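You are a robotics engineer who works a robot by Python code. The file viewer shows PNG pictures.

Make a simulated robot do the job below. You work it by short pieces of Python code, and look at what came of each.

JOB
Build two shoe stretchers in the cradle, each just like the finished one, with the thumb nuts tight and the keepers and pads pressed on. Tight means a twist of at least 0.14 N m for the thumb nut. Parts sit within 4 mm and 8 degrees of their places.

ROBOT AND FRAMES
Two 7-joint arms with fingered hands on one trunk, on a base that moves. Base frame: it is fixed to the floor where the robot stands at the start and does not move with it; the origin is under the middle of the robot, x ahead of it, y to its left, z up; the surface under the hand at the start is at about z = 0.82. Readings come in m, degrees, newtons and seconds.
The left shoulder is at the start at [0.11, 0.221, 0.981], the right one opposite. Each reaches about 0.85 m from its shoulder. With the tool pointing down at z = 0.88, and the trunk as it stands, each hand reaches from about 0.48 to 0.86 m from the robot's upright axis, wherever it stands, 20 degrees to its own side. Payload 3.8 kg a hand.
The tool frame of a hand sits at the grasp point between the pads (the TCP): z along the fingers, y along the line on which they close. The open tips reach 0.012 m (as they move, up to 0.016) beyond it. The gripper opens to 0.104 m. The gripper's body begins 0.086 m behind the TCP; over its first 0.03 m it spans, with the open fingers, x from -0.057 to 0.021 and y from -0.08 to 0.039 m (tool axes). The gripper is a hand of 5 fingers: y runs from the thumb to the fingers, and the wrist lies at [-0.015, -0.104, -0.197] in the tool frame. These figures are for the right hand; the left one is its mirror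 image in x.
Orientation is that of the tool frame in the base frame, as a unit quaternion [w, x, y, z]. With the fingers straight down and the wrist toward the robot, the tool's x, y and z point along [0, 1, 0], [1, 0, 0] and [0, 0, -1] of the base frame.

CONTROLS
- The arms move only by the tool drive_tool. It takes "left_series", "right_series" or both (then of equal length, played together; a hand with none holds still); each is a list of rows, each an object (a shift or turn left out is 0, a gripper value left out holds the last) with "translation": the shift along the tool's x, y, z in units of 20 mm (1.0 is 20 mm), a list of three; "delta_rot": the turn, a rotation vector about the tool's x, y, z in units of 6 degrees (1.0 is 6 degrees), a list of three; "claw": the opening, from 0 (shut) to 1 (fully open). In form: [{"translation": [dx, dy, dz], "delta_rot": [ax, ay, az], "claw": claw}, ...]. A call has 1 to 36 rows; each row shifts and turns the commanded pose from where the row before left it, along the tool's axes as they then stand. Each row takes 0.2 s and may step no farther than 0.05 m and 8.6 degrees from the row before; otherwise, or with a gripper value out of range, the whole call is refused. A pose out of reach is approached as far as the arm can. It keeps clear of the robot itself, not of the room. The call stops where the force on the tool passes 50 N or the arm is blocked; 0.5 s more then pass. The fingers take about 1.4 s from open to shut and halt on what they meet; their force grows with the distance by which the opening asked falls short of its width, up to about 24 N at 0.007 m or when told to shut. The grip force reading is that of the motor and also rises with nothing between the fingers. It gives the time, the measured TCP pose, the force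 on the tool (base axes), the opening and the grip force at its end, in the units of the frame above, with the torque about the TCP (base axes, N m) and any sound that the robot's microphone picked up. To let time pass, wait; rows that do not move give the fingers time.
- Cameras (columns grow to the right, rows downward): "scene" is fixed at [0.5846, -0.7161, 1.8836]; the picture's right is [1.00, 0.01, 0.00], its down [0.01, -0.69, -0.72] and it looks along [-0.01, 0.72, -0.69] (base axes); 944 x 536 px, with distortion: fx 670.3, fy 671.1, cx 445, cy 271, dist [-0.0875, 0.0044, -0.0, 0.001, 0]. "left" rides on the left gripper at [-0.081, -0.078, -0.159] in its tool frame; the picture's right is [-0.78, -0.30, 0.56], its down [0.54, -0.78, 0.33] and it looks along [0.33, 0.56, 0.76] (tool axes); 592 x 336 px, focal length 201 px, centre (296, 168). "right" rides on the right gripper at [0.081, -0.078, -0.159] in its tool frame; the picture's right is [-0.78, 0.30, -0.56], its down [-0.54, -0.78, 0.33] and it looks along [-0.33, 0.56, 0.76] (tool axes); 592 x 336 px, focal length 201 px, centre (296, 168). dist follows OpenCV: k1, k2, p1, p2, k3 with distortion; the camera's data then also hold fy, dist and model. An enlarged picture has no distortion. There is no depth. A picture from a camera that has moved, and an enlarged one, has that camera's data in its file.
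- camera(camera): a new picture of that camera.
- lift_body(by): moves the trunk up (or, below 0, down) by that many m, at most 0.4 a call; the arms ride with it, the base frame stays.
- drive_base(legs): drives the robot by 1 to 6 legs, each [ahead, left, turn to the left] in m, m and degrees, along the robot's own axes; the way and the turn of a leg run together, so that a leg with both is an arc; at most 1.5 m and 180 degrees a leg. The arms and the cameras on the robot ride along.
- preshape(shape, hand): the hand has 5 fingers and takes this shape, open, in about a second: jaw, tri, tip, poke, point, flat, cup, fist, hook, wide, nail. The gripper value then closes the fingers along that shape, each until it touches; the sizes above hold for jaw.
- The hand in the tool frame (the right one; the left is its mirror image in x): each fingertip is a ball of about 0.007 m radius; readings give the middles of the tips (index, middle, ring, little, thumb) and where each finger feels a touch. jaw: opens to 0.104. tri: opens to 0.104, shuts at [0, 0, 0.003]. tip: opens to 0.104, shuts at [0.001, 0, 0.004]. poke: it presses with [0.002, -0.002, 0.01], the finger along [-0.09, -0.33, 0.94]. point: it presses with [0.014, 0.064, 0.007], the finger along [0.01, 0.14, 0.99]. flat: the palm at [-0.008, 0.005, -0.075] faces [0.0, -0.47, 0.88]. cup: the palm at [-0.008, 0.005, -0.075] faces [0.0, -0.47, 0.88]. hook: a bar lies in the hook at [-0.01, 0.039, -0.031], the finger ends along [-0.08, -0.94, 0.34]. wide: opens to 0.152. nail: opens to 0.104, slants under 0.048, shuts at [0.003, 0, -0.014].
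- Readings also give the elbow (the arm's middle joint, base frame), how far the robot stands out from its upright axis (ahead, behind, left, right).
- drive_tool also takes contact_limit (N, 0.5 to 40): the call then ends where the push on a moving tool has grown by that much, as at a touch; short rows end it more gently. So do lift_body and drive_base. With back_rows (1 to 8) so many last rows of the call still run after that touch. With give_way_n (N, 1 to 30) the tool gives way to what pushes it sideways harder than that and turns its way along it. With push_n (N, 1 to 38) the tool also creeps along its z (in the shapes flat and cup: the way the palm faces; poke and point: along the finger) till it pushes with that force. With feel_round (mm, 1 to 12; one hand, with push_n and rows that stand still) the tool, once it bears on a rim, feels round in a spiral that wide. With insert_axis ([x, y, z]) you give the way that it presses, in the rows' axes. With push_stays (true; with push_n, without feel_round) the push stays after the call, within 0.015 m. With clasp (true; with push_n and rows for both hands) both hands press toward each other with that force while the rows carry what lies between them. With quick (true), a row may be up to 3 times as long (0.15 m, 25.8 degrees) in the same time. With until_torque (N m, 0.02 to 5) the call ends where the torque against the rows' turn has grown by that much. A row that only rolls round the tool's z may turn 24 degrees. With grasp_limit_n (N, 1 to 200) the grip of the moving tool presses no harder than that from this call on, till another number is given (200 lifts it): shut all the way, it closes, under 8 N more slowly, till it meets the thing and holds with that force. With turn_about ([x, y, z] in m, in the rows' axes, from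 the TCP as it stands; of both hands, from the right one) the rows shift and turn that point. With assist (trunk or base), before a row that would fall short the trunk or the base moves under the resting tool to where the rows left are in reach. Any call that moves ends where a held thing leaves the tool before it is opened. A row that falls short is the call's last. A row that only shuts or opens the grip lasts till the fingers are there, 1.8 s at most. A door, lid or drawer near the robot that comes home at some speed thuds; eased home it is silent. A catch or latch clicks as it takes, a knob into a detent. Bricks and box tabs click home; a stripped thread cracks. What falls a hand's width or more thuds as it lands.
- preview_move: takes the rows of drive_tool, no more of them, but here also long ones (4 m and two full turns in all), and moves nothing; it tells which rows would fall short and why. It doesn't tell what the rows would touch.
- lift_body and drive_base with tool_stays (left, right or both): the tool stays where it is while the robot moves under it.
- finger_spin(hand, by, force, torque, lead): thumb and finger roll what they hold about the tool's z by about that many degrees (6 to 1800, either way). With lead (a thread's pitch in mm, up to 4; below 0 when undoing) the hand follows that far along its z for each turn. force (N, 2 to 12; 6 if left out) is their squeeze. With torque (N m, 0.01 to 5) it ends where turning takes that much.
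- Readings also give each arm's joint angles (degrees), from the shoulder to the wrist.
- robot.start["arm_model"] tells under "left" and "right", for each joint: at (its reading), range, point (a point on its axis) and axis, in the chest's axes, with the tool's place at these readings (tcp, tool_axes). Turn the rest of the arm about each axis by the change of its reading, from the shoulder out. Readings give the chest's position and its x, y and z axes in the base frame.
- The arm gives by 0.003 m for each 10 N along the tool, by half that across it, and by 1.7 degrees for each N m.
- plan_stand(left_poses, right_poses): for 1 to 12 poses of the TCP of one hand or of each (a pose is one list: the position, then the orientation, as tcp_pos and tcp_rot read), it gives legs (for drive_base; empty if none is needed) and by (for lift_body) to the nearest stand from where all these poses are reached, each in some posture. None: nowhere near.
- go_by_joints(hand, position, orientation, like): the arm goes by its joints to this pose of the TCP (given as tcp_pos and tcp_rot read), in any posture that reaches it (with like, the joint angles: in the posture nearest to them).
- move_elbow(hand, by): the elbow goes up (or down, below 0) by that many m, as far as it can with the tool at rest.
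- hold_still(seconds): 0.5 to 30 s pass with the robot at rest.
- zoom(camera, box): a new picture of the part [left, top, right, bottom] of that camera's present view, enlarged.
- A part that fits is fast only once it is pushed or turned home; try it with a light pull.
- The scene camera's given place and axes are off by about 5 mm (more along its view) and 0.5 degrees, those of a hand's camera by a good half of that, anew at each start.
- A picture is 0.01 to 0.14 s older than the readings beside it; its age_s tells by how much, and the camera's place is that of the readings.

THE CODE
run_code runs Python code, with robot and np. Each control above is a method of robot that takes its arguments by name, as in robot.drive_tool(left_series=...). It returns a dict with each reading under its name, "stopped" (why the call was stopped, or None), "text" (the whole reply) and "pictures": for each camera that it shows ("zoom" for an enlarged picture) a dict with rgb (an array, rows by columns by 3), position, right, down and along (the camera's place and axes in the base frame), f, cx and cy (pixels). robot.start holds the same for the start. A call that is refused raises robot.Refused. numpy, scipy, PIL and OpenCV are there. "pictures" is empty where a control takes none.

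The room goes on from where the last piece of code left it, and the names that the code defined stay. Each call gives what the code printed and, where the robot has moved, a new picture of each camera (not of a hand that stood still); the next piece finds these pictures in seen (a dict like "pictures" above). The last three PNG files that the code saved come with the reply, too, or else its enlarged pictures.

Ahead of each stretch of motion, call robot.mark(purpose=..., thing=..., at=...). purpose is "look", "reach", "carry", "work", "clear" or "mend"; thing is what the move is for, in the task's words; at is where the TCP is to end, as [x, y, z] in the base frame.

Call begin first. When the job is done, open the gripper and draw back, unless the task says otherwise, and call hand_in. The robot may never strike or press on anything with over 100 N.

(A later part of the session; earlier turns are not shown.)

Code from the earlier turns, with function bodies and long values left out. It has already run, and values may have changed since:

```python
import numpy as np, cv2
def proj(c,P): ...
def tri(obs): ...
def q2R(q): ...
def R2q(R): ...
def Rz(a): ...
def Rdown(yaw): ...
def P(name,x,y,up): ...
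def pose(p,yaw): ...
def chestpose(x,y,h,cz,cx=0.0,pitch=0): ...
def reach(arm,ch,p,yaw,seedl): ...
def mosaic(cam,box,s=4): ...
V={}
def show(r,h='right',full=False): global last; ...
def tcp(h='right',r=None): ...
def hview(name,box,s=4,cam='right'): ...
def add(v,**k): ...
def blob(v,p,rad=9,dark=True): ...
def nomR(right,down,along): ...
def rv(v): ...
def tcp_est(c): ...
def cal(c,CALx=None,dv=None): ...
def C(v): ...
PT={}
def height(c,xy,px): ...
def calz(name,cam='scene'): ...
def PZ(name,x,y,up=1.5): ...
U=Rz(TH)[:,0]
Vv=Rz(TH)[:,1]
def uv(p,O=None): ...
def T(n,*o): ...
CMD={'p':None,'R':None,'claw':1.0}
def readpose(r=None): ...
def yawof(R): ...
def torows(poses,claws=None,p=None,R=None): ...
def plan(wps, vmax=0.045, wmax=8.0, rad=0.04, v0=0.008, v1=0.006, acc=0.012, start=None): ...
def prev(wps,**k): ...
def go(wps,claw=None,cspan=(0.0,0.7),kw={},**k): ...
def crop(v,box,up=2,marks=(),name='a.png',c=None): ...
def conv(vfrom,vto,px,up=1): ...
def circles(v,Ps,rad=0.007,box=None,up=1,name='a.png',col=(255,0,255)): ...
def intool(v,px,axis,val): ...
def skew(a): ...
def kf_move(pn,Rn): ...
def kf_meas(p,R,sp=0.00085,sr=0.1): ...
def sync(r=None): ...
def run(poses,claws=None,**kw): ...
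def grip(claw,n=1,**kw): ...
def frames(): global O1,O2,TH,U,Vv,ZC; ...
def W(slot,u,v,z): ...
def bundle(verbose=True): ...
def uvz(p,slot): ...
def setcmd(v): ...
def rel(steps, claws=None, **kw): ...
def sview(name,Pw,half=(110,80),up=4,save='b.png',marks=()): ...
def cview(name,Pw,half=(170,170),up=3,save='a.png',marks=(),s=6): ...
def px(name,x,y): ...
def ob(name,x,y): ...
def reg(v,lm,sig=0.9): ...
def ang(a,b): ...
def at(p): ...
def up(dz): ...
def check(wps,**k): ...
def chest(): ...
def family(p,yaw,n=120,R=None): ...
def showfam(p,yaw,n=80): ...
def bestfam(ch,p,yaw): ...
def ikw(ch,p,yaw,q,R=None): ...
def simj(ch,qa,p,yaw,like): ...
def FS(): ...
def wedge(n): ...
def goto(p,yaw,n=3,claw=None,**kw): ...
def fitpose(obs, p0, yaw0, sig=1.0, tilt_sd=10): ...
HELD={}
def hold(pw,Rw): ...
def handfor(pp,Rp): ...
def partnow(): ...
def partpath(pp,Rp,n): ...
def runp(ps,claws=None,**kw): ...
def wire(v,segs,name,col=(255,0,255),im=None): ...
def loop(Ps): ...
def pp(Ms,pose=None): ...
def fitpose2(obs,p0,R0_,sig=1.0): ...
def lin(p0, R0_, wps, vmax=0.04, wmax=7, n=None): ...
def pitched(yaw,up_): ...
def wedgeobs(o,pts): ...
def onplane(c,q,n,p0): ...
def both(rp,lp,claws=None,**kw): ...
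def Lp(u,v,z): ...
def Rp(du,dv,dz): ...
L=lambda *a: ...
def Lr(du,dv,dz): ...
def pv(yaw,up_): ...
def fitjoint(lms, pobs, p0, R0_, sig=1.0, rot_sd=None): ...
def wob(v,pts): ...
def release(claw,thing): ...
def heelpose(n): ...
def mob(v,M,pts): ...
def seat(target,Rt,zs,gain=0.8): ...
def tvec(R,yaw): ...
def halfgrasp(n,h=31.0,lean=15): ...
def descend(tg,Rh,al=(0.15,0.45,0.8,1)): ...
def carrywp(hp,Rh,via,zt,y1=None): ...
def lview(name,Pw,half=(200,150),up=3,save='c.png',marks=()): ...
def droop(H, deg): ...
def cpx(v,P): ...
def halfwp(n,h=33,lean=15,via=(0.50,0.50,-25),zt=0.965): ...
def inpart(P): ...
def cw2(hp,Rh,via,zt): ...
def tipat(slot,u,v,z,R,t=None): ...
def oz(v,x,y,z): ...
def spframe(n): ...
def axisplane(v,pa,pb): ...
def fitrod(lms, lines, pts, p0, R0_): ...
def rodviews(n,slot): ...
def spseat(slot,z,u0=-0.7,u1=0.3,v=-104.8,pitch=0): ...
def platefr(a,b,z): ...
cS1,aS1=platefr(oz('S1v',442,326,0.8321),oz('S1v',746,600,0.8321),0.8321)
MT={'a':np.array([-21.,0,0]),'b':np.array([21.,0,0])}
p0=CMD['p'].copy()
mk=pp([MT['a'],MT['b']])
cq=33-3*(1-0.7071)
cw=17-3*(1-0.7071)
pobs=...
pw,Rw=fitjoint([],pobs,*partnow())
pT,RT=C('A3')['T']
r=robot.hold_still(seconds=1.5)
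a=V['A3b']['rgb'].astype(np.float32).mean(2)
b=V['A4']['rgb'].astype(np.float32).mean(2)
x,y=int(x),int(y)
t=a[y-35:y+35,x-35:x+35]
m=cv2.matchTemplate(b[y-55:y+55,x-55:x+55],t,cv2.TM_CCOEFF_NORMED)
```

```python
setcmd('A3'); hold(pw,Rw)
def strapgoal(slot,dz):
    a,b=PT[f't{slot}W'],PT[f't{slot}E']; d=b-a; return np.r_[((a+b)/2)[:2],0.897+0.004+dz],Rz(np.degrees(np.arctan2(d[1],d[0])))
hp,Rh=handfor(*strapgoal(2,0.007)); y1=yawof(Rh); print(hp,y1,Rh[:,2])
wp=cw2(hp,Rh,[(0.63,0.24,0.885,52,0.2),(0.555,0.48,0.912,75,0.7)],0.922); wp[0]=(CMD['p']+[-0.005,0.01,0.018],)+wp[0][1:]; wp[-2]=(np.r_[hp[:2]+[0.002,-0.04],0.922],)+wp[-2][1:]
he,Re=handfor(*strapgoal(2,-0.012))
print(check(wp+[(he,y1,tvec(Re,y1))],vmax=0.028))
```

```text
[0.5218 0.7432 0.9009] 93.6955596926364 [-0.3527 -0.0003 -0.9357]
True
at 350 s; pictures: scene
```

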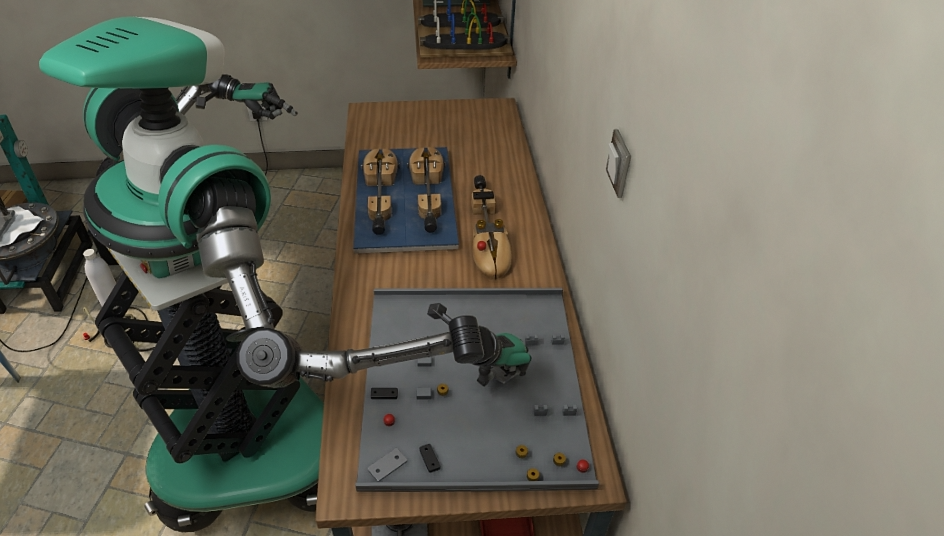

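```python
r=go(wp,vmax=0.028); print(r['right_fingertips'])
def strapviews(n,slot):
    mk=list(pp([MT['a'],MT['b'],(-cq,cw,0),(-cq,-cw,0),(cq,-cw,0),(cq,cw,0)]))+[PT[f't{slot}W'],PT[f't{slot}E']]; c_=W(slot,0,0,0.9)
    cview(n,c_,(300,240),2.1,'a.png',marks=mk); sview(n+'s',c_,(160,120),3.7,'b.png',marks=mk); lview(n+'l',c_,(160,120),3.7,'c.png',marks=mk)
strapviews('A5',2)
```

```text
t 356.1 stop None | p [0.5187, 0.743, 0.8983] yaw 93.9 tilt 20.6 F [0.0, 0.7, -1.4] M [0.01, 0.0, -0.02] w 0.0283 g 4.8 q [76.5, 8.5, -38.0, 32.3, 77.6, -76.4, -36.9] elb [0.3999, 0.3874, 1.0756]
    right_touch: [[-0.0016, 0.0165, -0.0073], -, -, -, [-0.0016, -0.0189, -0.0069]]
    right joints allow a turn about the tool's z of: [100.0, 0.0]
    read-cmd mm [-3.1 -0.2 -2.6] deg [ 0.16 -0.01  0.22]
[[0.002, 0.022, -0.0133], [-0.0082, -0.0024, -0.0566], [-0.0253, -0.0048, -0.0637], [-0.0373, -0.0053, -0.0693], [0.0005, -0.0229, -0.0136]]
at 356 s; pictures: scene, right, a.png, b.png, c.png
```

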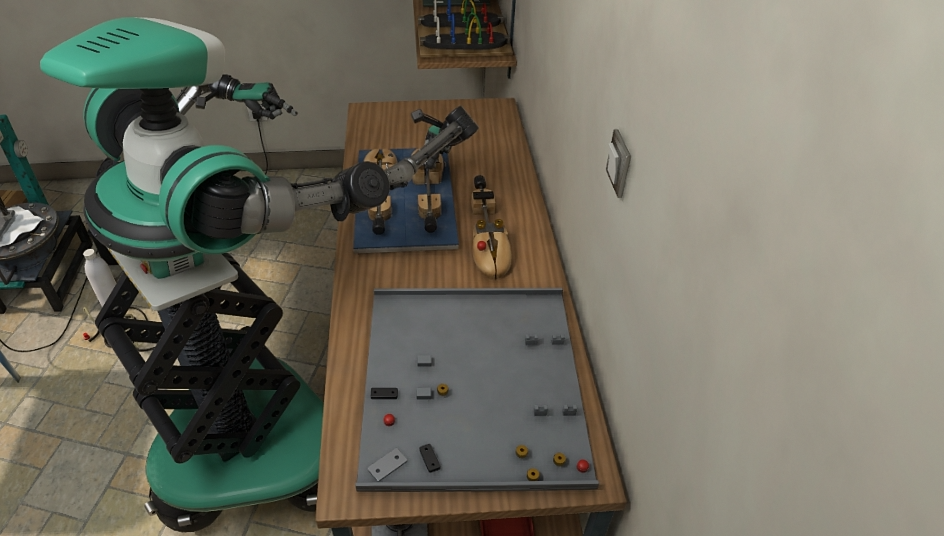

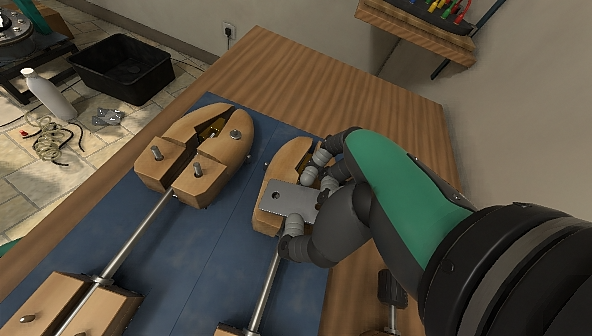

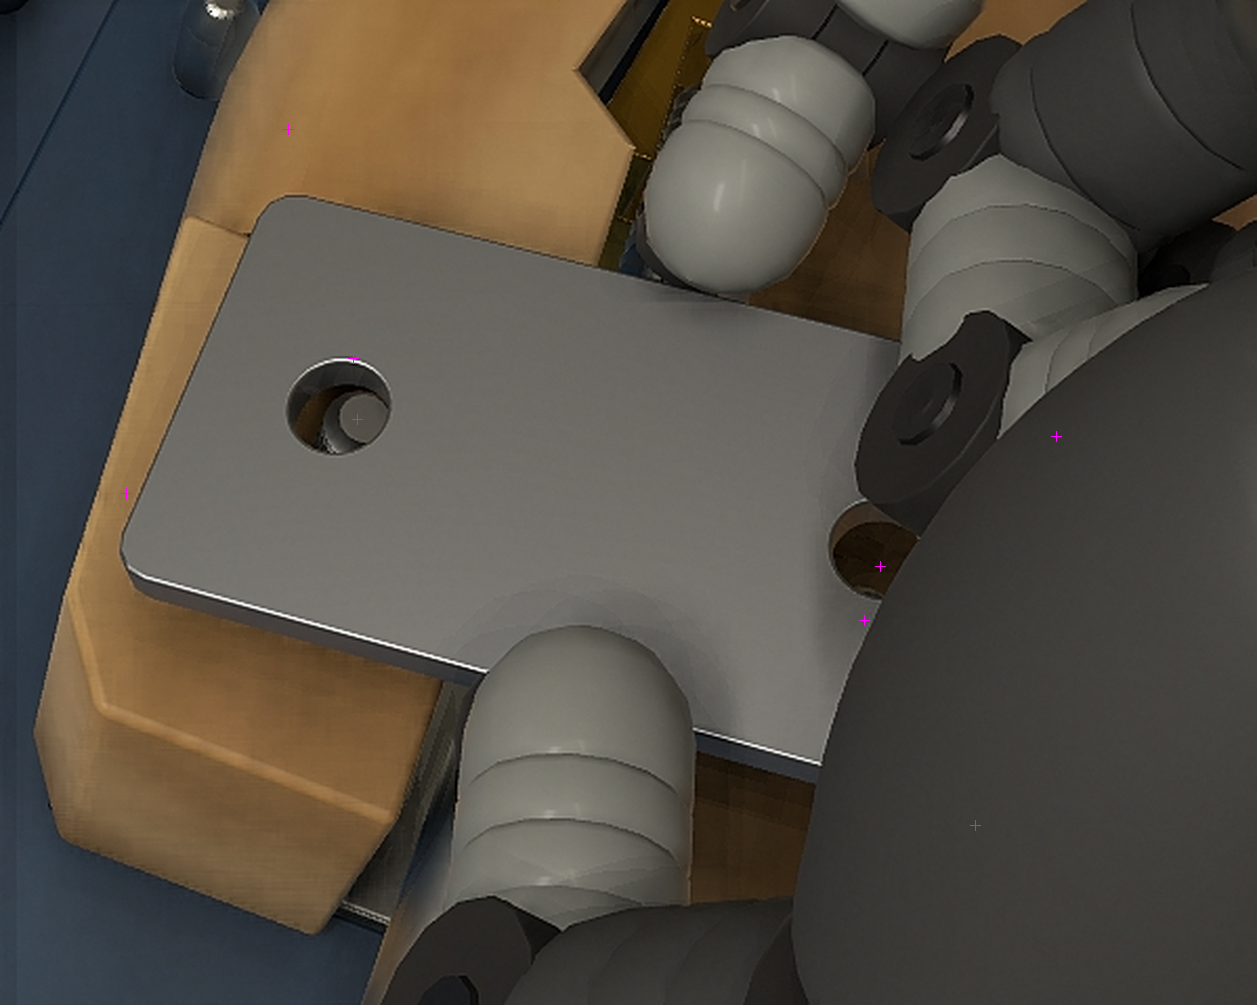

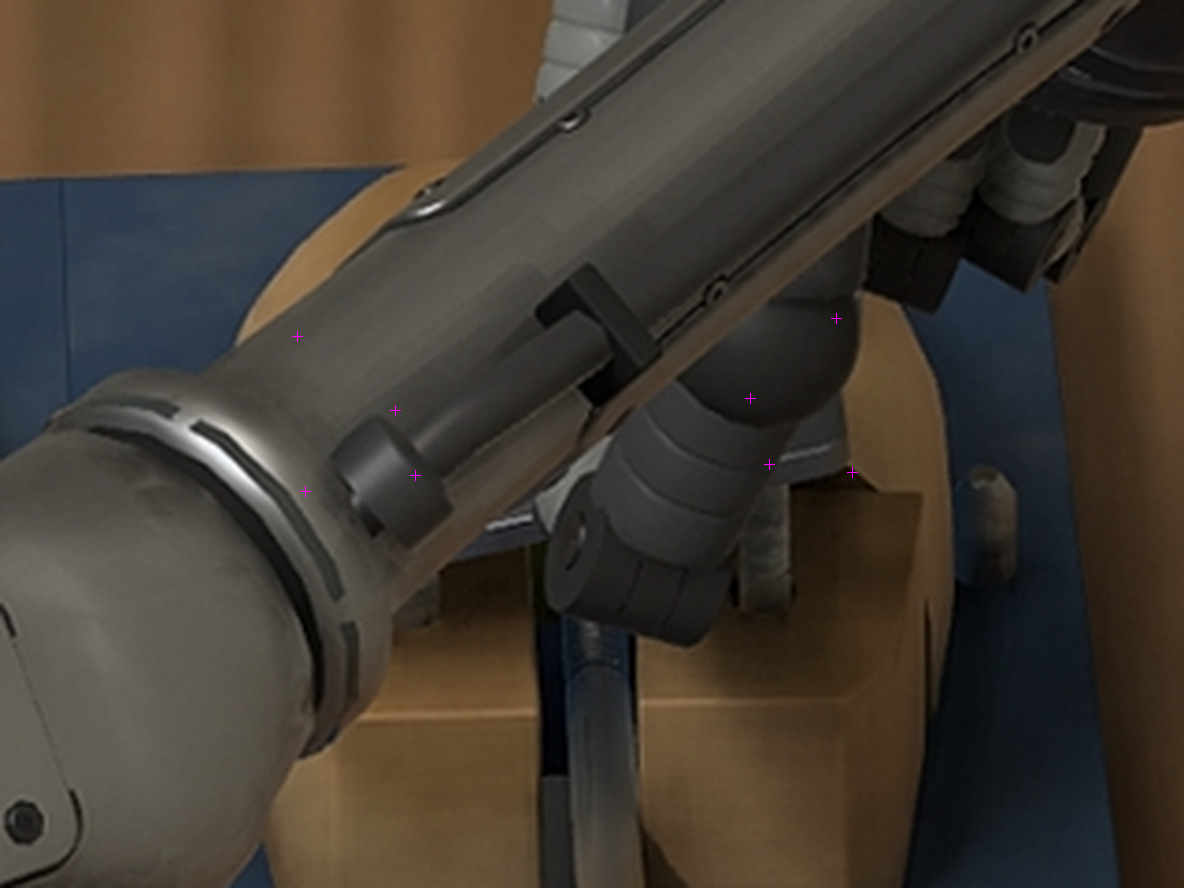

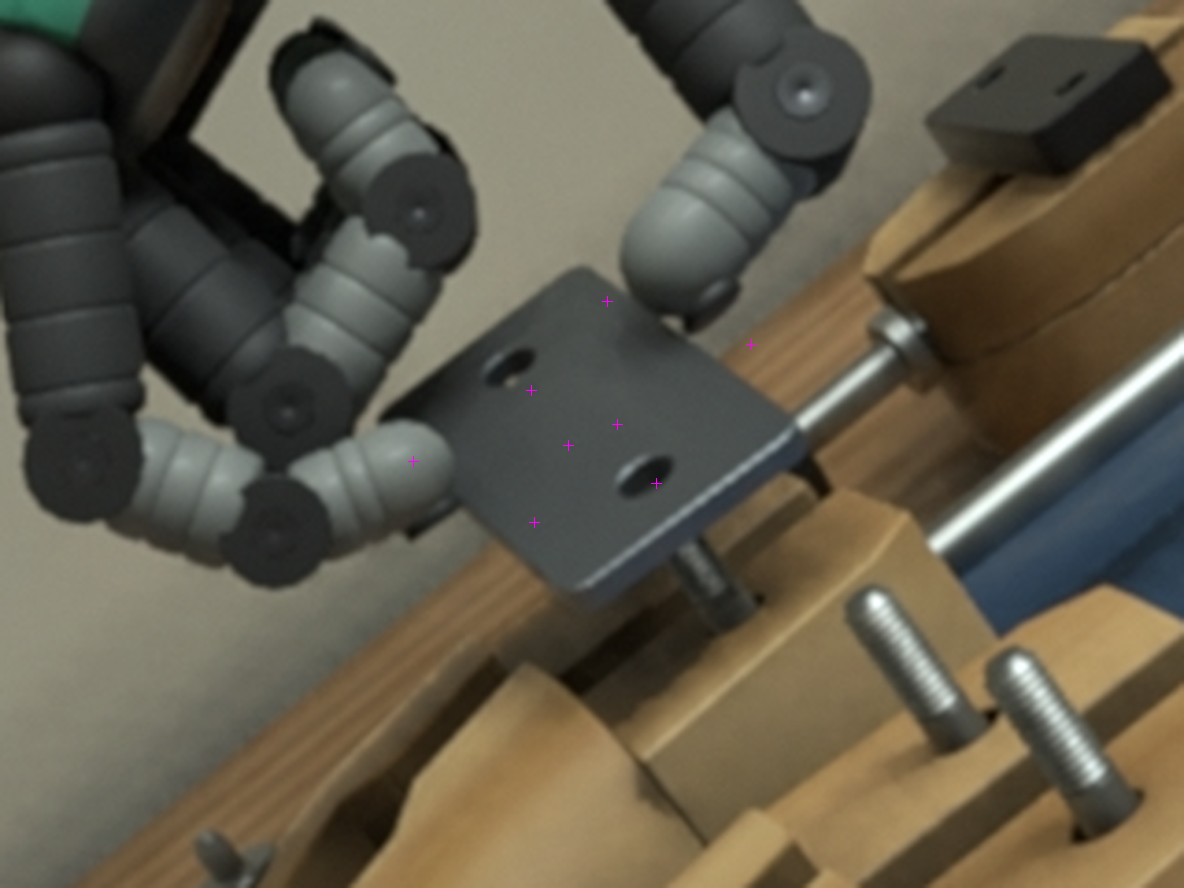

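```python
lms=[('A5','t2W',(363,417)),('A5','pn3',(224,8)),('A5l','t1E',(868,593)),('A5l','t1W',(1010,655))]
pobs=[('A5',MT['a'],(339,407)),('A5',MT['b'],(880,550)),('A5',(-cq,cw,0),(275,202)),('A5',(-cq,-cw,0),(125,562)),('A5l',MT['a'],(644,477)),('A5l',MT['b'],(510,368)),('A5l',(-cq,-cw,0),(803,425)),('A5l',(-cq,cw,0),(577,590)),('A5l',(cq,-cw,0),(581,265))]
pw,Rw=fitjoint(lms,pobs,*partnow()); pT,RT=C('A5')['T']; print('centre top in tool',(RT.T@(pw-pT)*1000).round(1))
for m in[(-21,0,0),(-21,0,-4),(21,0,0),(21,0,-4)]: print(m,uvz(pw+Rw@np.array(m)/1000,2))
print(uvz(PT['t2W'],2),uvz(PT['t2E'],2),uvz(pT+RT@[-0.002,0,-0.0075],2))
```

```text
res [2.6 3.  0.8 1.1 0.8 0.8 1.3 0.9 1.6 0.9 0.6 0.3 0.3] sd [0.2 0.2 0.3] [0.7 0.4 0.2] dv [array([-0.5, -0.6,  1.4]), array([ 0.4, -0.5,  0.6])] rot [  2.8 -16.2   0.2]
centre top in tool [ 0.7 -0.2 -5.3]
(-21, 0, 0) [-23.7  -1.1  59.4]
(-21, 0, -4) [-22.6  -0.9  55.6]
(21, 0, 0) [16.6 -1.3 71.2]
(21, 0, -4) [17.7 -1.1 67.3]
[-21.6  -0.3  57.1] [20.5 -0.4 57.1] [-0.3 -1.  66.4]
at 356 s; pictures: none, as the robot has not moved
```

```python
setcmd('A5'); hold(pw,Rw)
r=rel([(0.8,0.3,2.0),(3.0,0.7,3.0),(4.0,0.8,2.0),(4.0,0.8,-1.0),(4.0,0.8,-4.0),(4.0,0.8,-5.5)],contact_limit=3)
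strapviews('A6',2)
```

```text
t 357.8 stop None | p [0.5233, 0.743, 0.8942] yaw 93.9 tilt 20.6 F [-0.1, 0.4, 1.3] M [0.02, -0.01, 0.03] w 0.0283 g 5.4 q [78.1, 6.9, -37.6, 27.2, 77.6, -75.8, -39.9] elb [0.3957, 0.3911, 1.0819]
    right_touch: [[-0.0026, 0.0158, -0.0076], -, -, -, [-0.0015, -0.0181, -0.0071]]
    right joints allow a turn about the tool's z of: [100.0, 0.0]
    read-cmd mm [ 0.9 -0.1 -0.3] deg [-0.06 -0.15 -0.08]
at 358 s; pictures: scene, right, a.png, b.png, c.png
```

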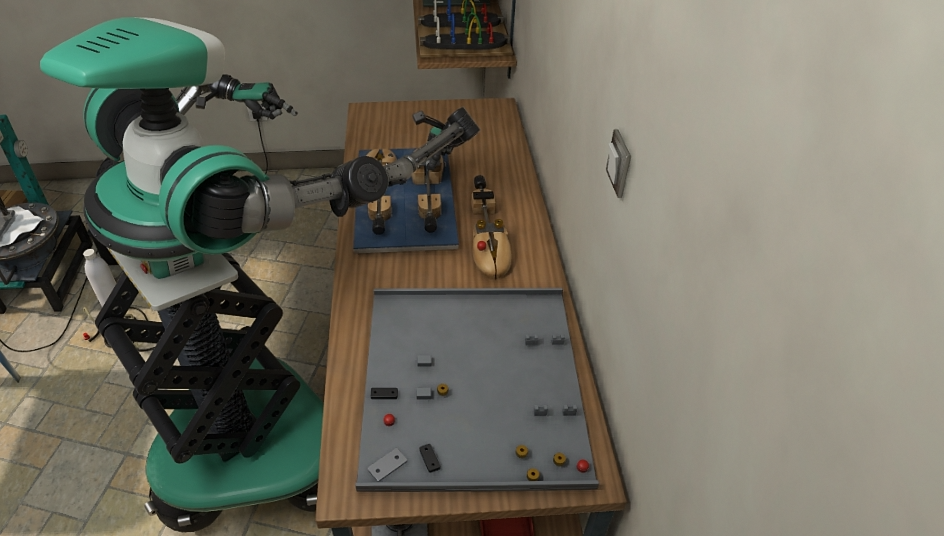

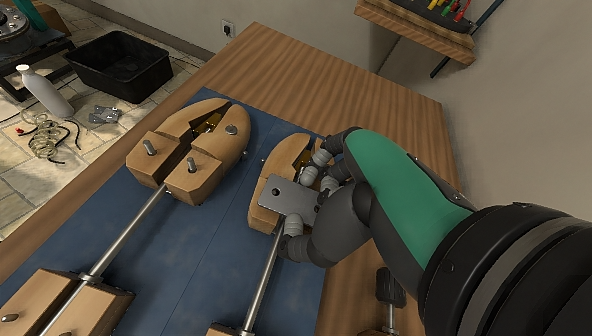

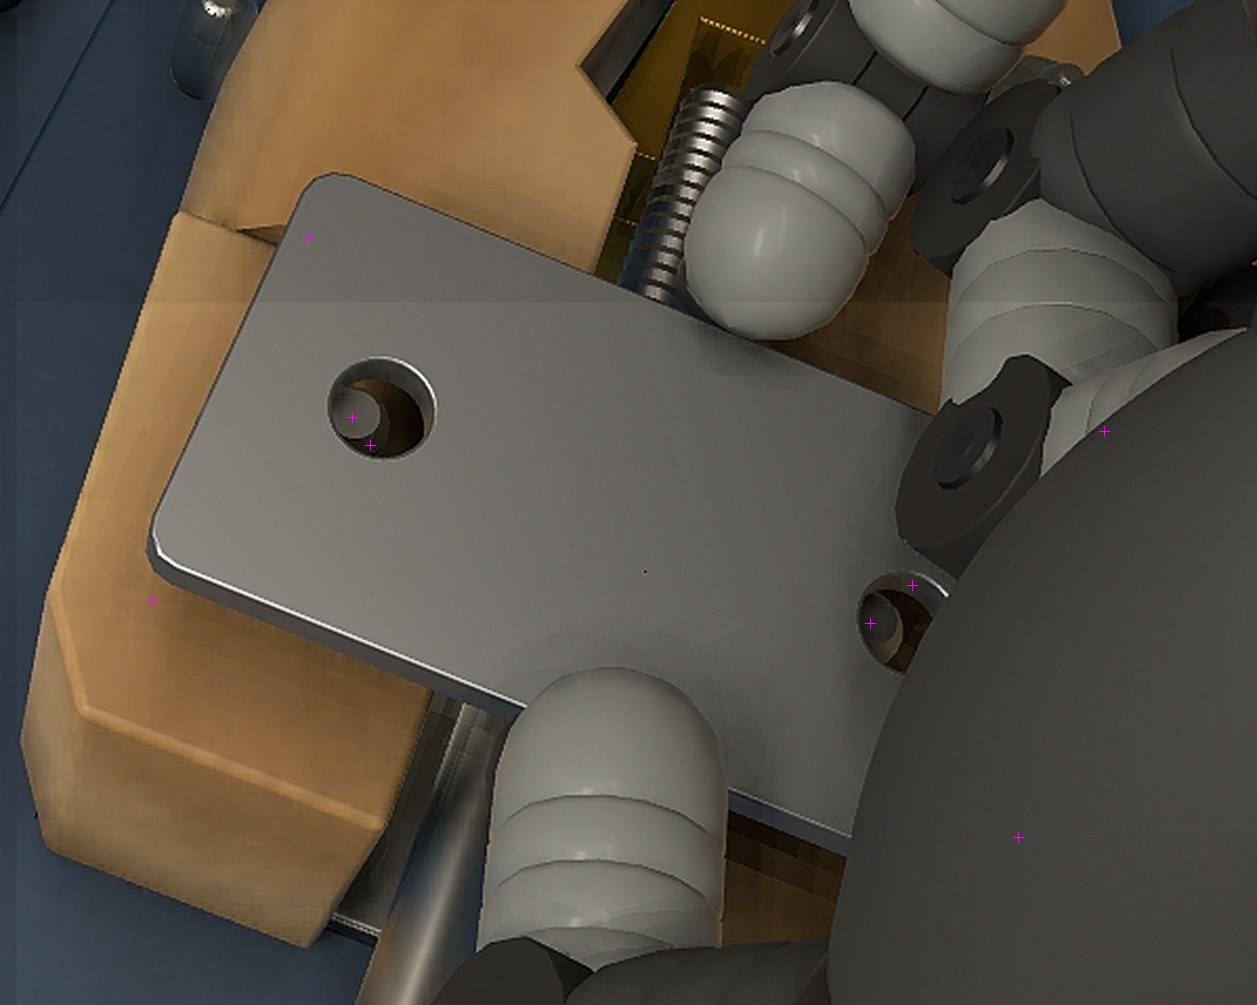

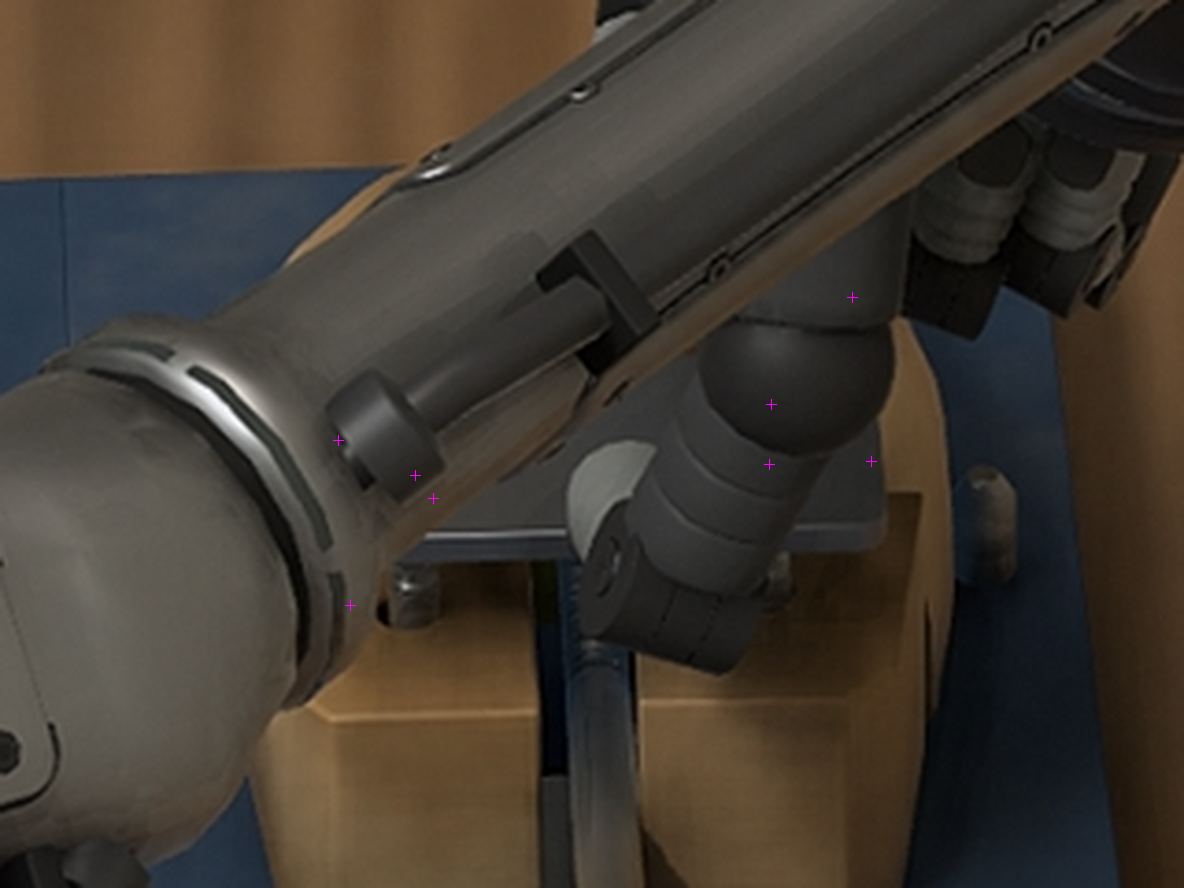

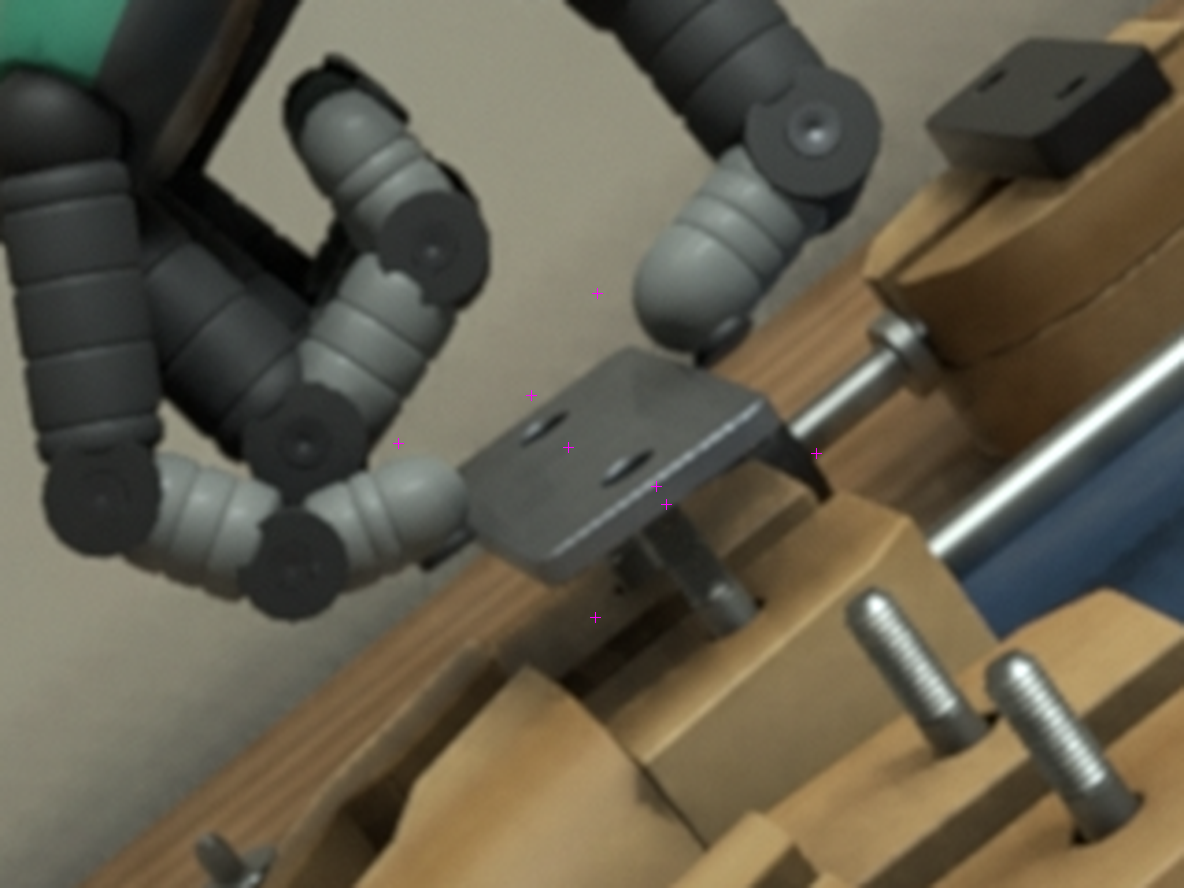

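```python
import inspect
print(MT,cq,cw)
strapviews('A7',2)
print(uvz(partnow()[0],2), CMD)
```

```text
{'a': array([-21.,   0.,   0.]), 'b': array([21.,  0.,  0.])} 32.1213 16.1213
[ 0.6 -0.4 59.7] {'p': array([0.5226, 0.7431, 0.8944]), 'R': array([[-0.9326, -0.0692, -0.3542],
       [-0.0745,  0.9972,  0.0013],
       [ 0.3531,  0.0276, -0.9352]]), 'claw': 0, 'yaw': 93.96979908190792}
at 358 s; pictures: a.png, b.png, c.png
```

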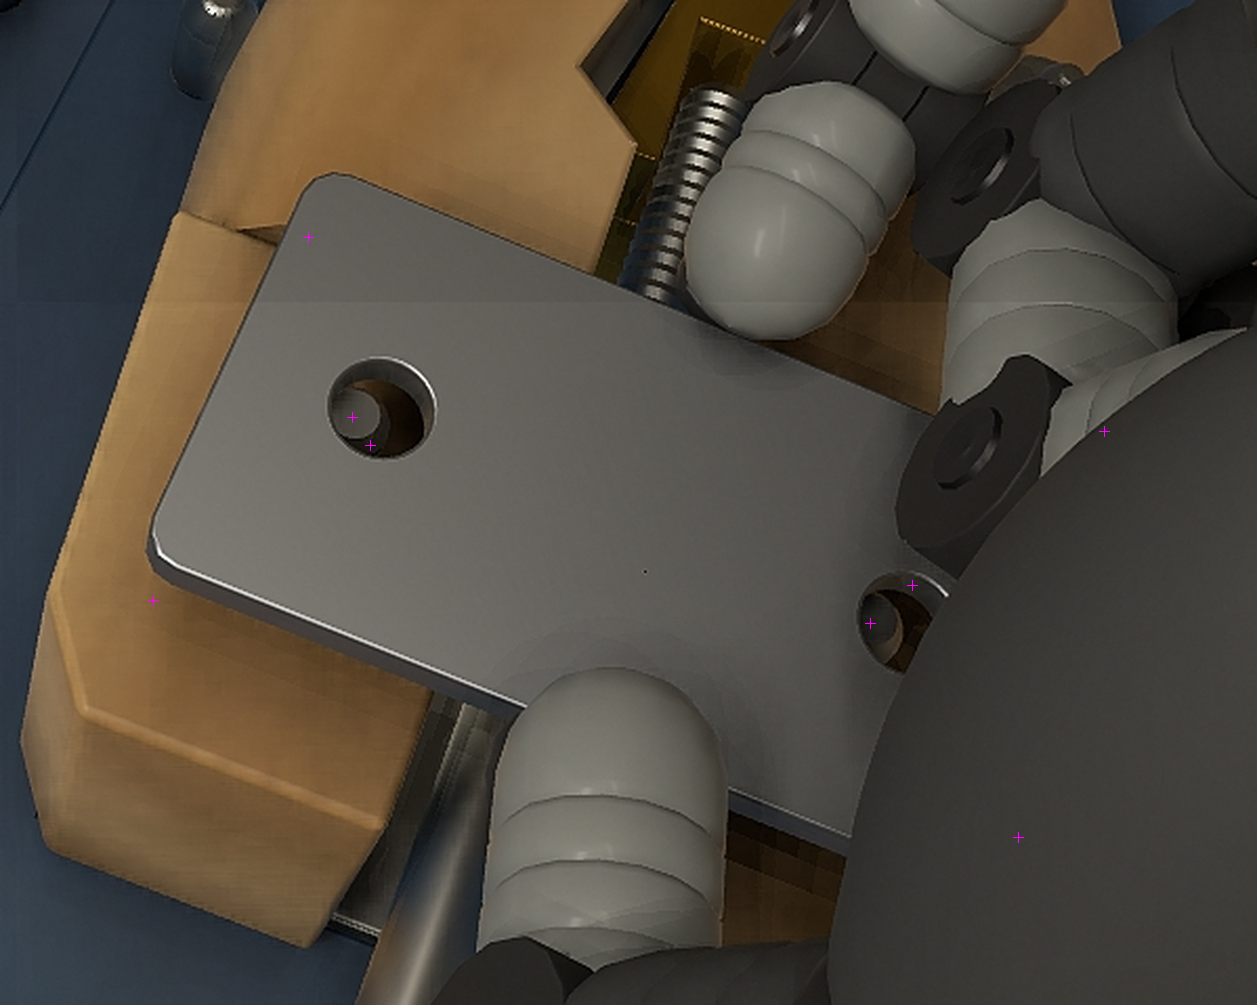

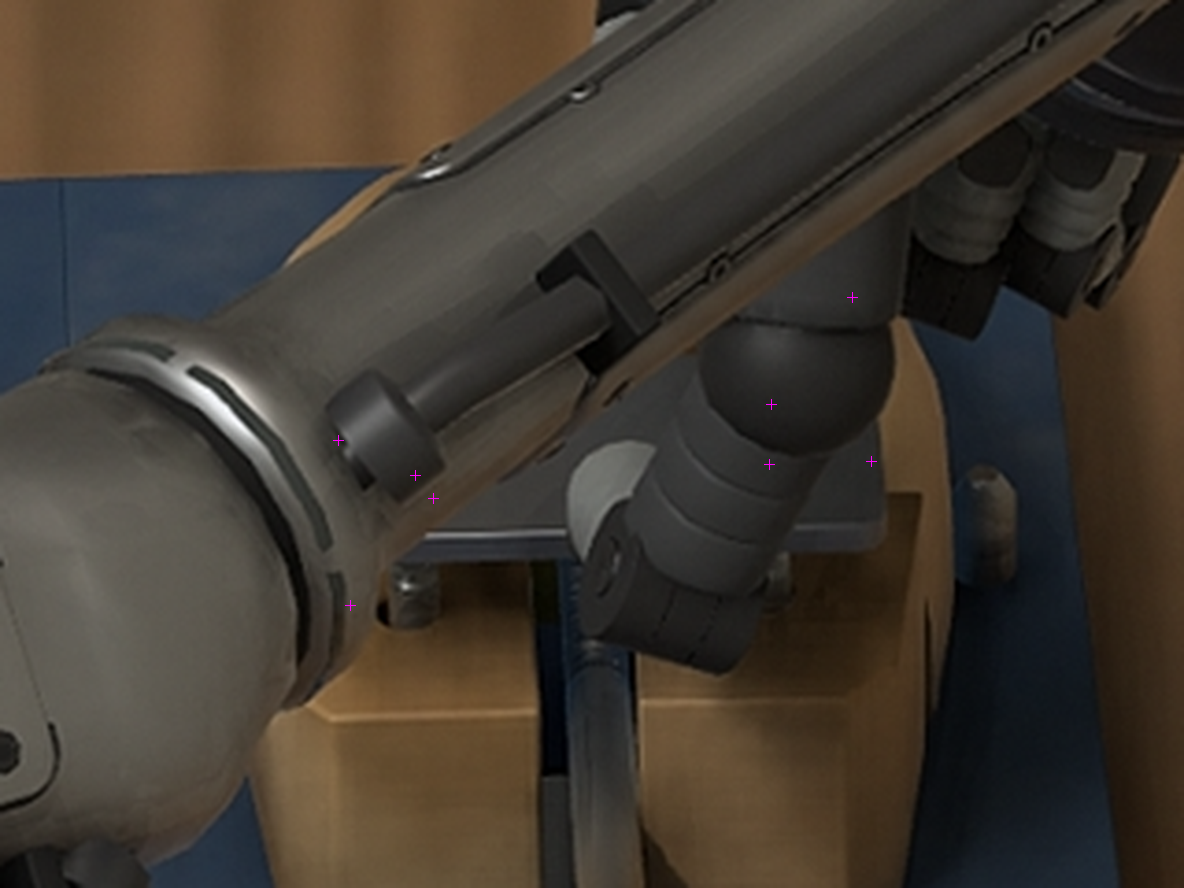

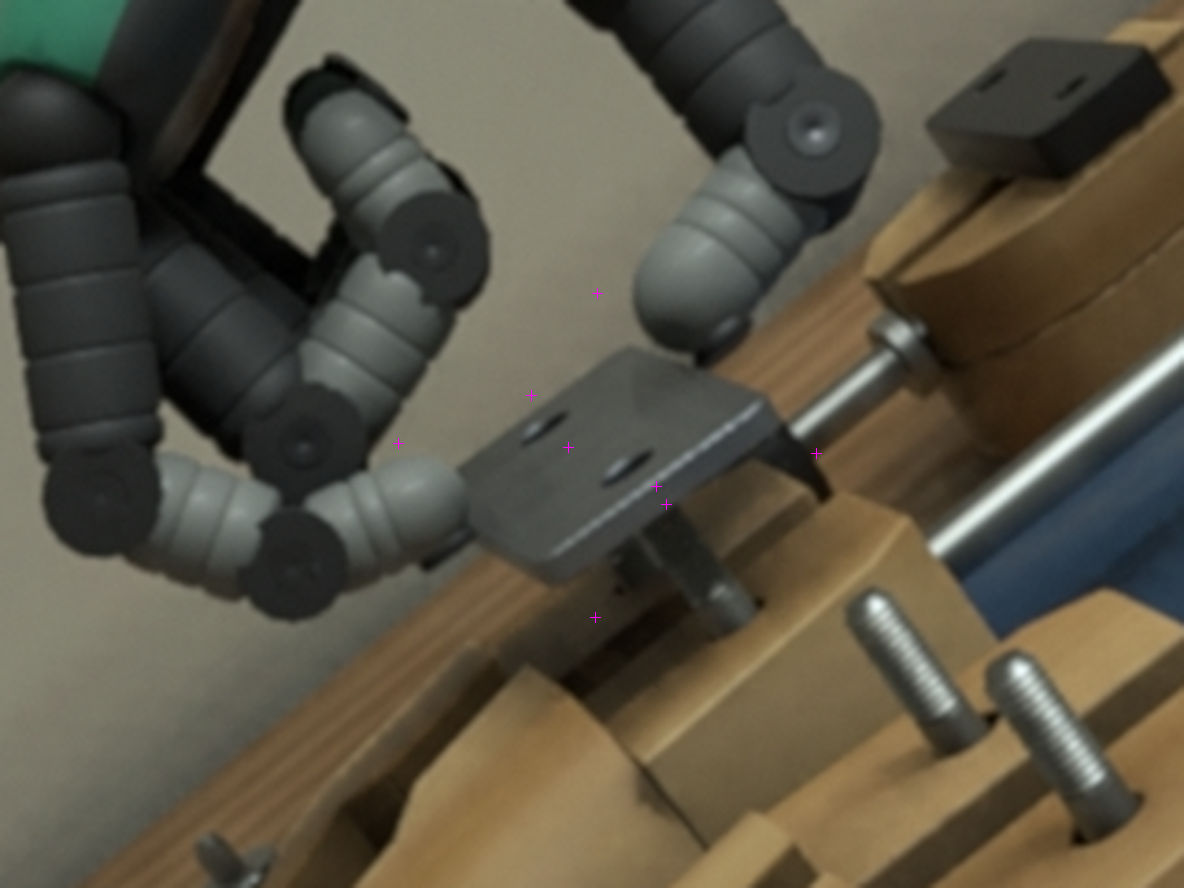

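```python
p0,R0_=strapgoal(2,0)
lms=[('A7','t2W',(355,413)),('A7','t2E',(877,620)),('A7l','t1E',(872,594)),('A7l','t1W',(1013,657))]
pobs=[('A7',MT['a'],(382,408)),('A7',MT['b'],(908,622)),('A7',(-cq,cw,0),(322,177)),('A7',(-cq,-cw,0),(158,553)),
      ('A7l',MT['a'],(627,467)),('A7l',MT['b'],(545,428)),('A7l',(-cq,-cw,0),(762,398)),('A7l',(-cq,cw,0),(548,559)),('A7l',(cq,-cw,0),(630,349))]
p,R=fitjoint(lms,pobs,p0,R0_)
print(uvz(p,2),[uvz(q,2) for q in pp([MT['a'],MT['b']],(p,R))],uvz(PT['t2W'],2),uvz(PT['t2E'],2))
```

```text
res [0.9 1.4 1.7 1.8 1.7 0.8 0.5 1.7 1.8 1.2 2.5 0.2 0.7] sd [0.1 0.2 0.3] [0.8 0.4 0.2] dv [array([-0.2, -0.2, -0.4]), array([ 0.4, -0.3,  0.7])] rot [ 3.2  0.2 -0.1]
[ 1.3 -1.  60.7] [array([-19.7,  -1. ,  60.8]), array([22.3, -1.1, 60.6])] [-21.6  -0.3  57.1] [20.5 -0.4 57.1]
at 358 s; pictures: none, as the robot has not moved
```

```python
hold(p,R)
robot.mark(purpose='carry',thing='strap',at=at(CMD['p']+(U*-1.7+Vv*0.6+np.array([0,0,-7.5]))/1000))
r=rel([(-0.7,0.3,-0.9),(-1.3,0.5,-2.0),(-1.6,0.6,-3.5),(-1.7,0.6,-5.5),(-1.7,0.6,-7.5)],contact_limit=3)
strapviews('A8',2)
```

```text
t 359.1 stop None | p [0.5235, 0.7444, 0.8871] yaw 93.9 tilt 20.6 F [-0.1, -0.1, -0.9] M [-0.01, 0.03, 0.02] w 0.0279 g 5.3 q [77.6, 6.6, -37.6, 26.8, 77.5, -75.2, -40.4] elb [0.3964, 0.393, 1.0768]
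    right_touch: [[-0.0022, 0.0158, -0.0086], -, -, -, [-0.001, -0.0178, -0.0067]]
    right joints allow a turn about the tool's z of: [100.0, 0.0]
    read-cmd mm [2.7 0.8 0.2] deg [-0.04 -0.1  -0.06]
at 359 s; pictures: scene, right, a.png, b.png, c.png
```

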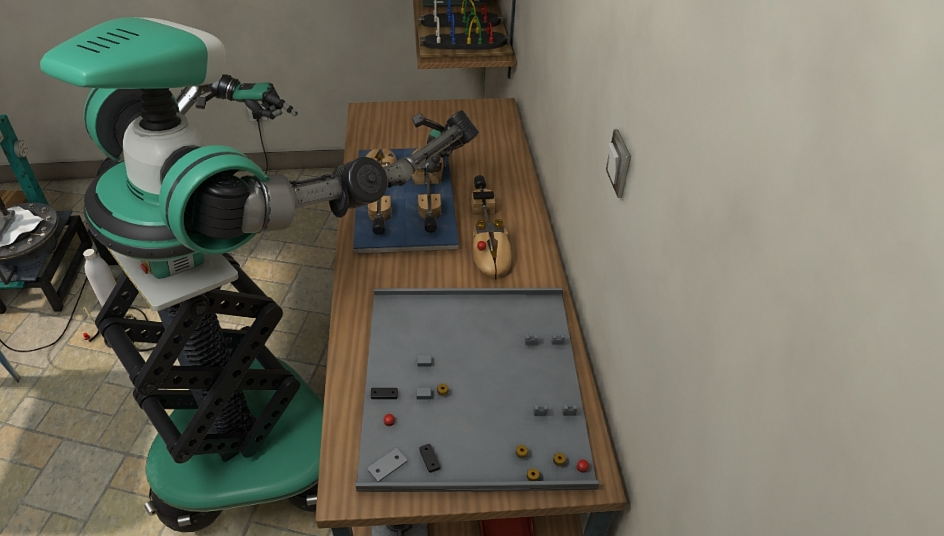

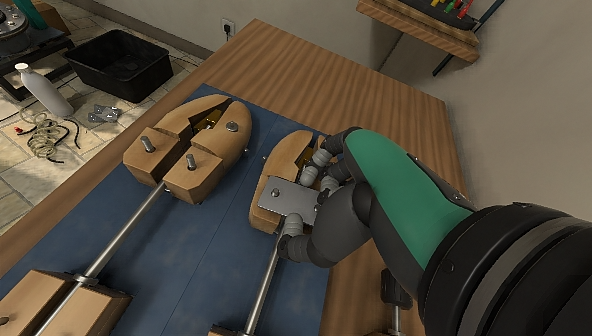

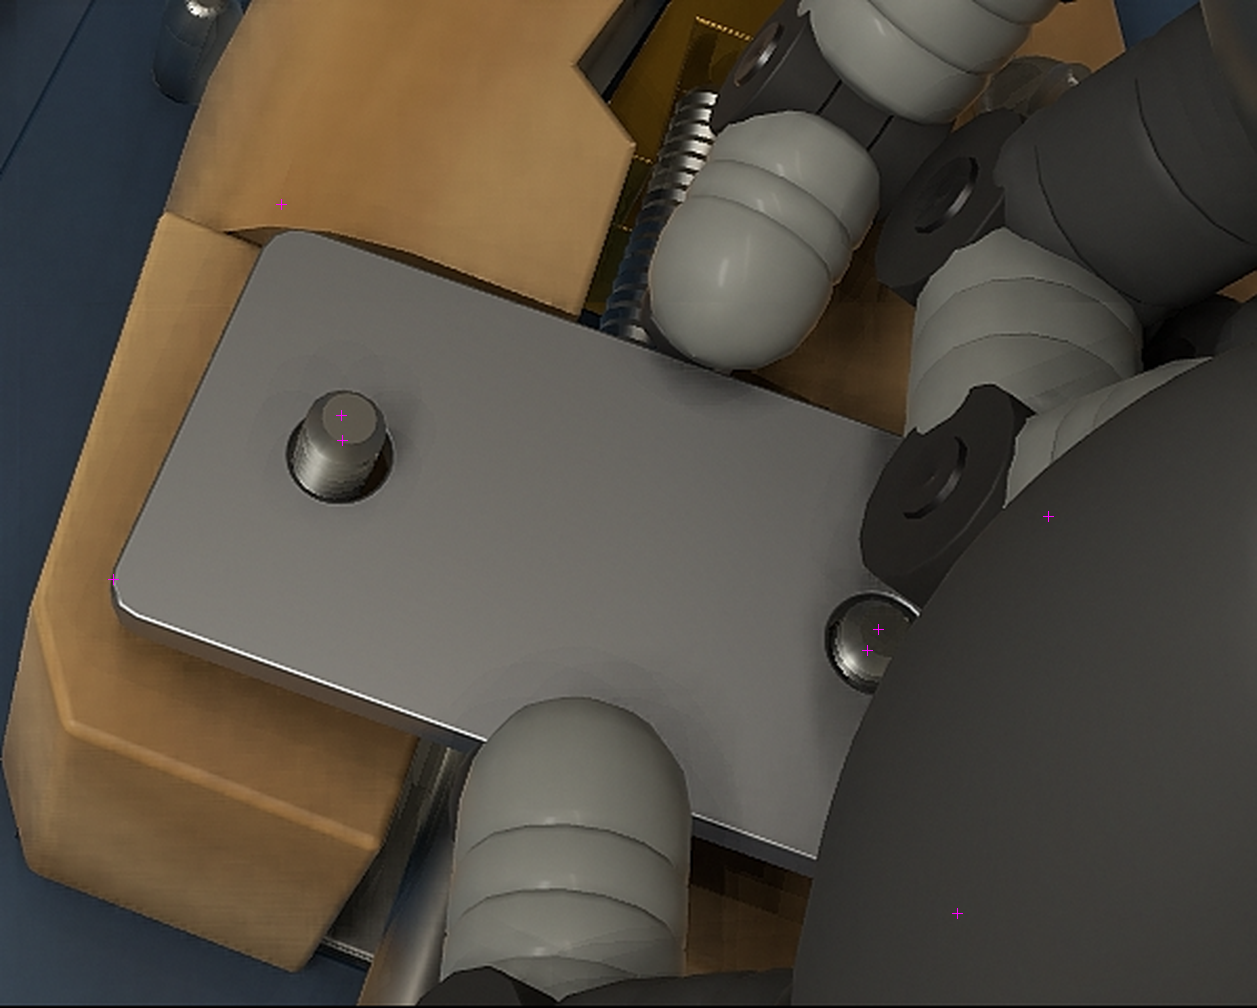

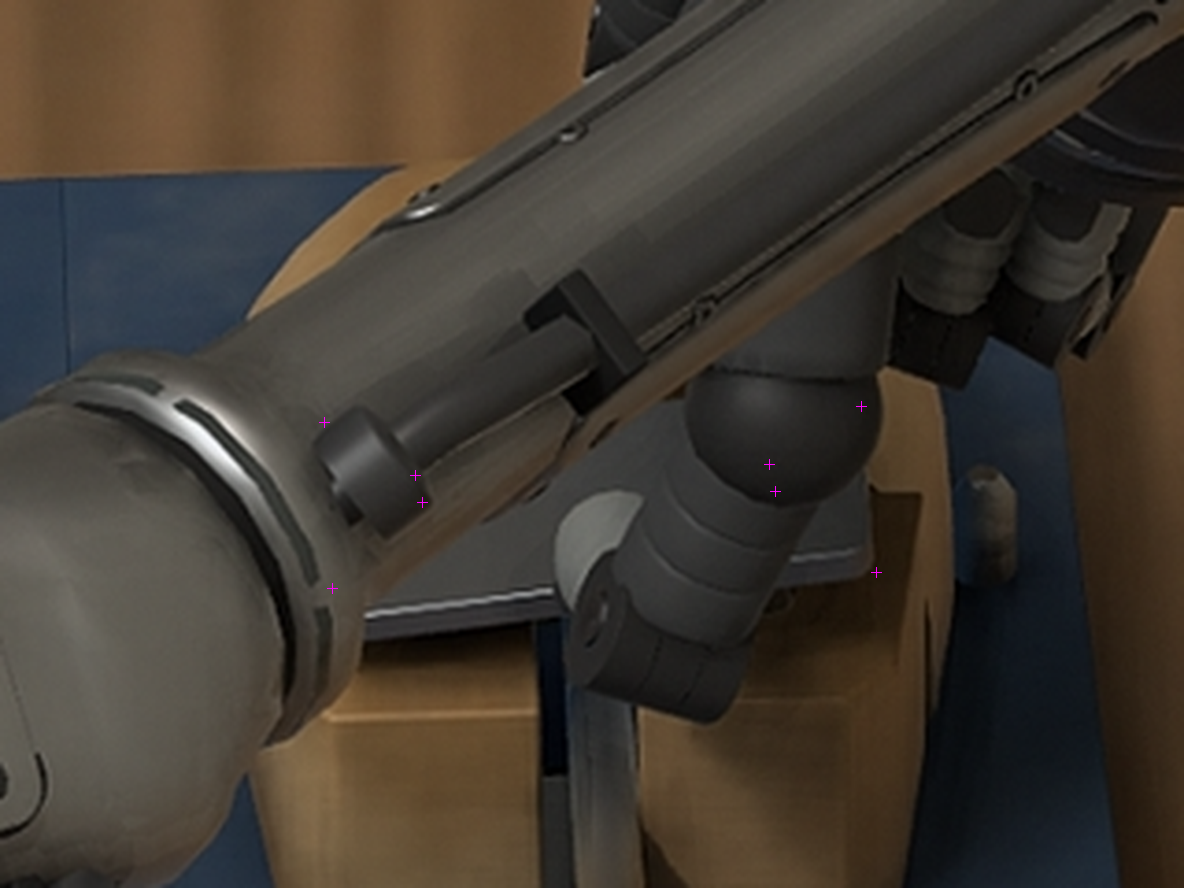

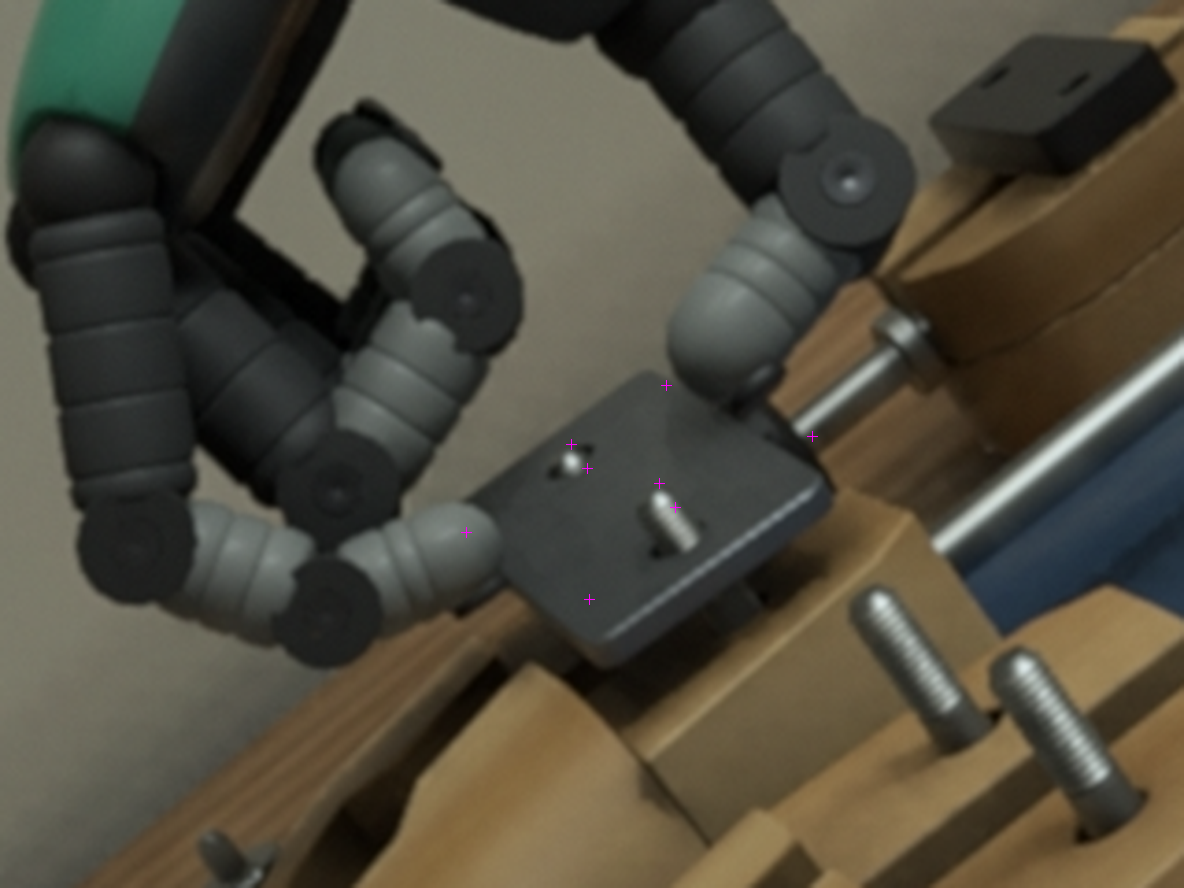

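```python
ok=release(0.42,'strap')
strapviews('A9',2)
```

```text
t 360.5 stop None | p [0.5238, 0.7441, 0.8873] yaw 93.9 tilt 20.6 F [0.8, 0.1, 0.1] M [-0.02, 0.0, -0.03] w 0.0434 g 0.0 q [77.6, 6.7, -37.6, 26.7, 77.5, -75.2, -40.4] elb [0.3964, 0.393, 1.0768]
    left_mean force: [0.08, 0.0, -0.01]
    right_mean force: [-0.06, -0.14, -0.12]
    right joints allow a turn about the tool's z of: [100.0, 0.0]
at 361 s; pictures: scene, right, a.png, b.png, c.png
```

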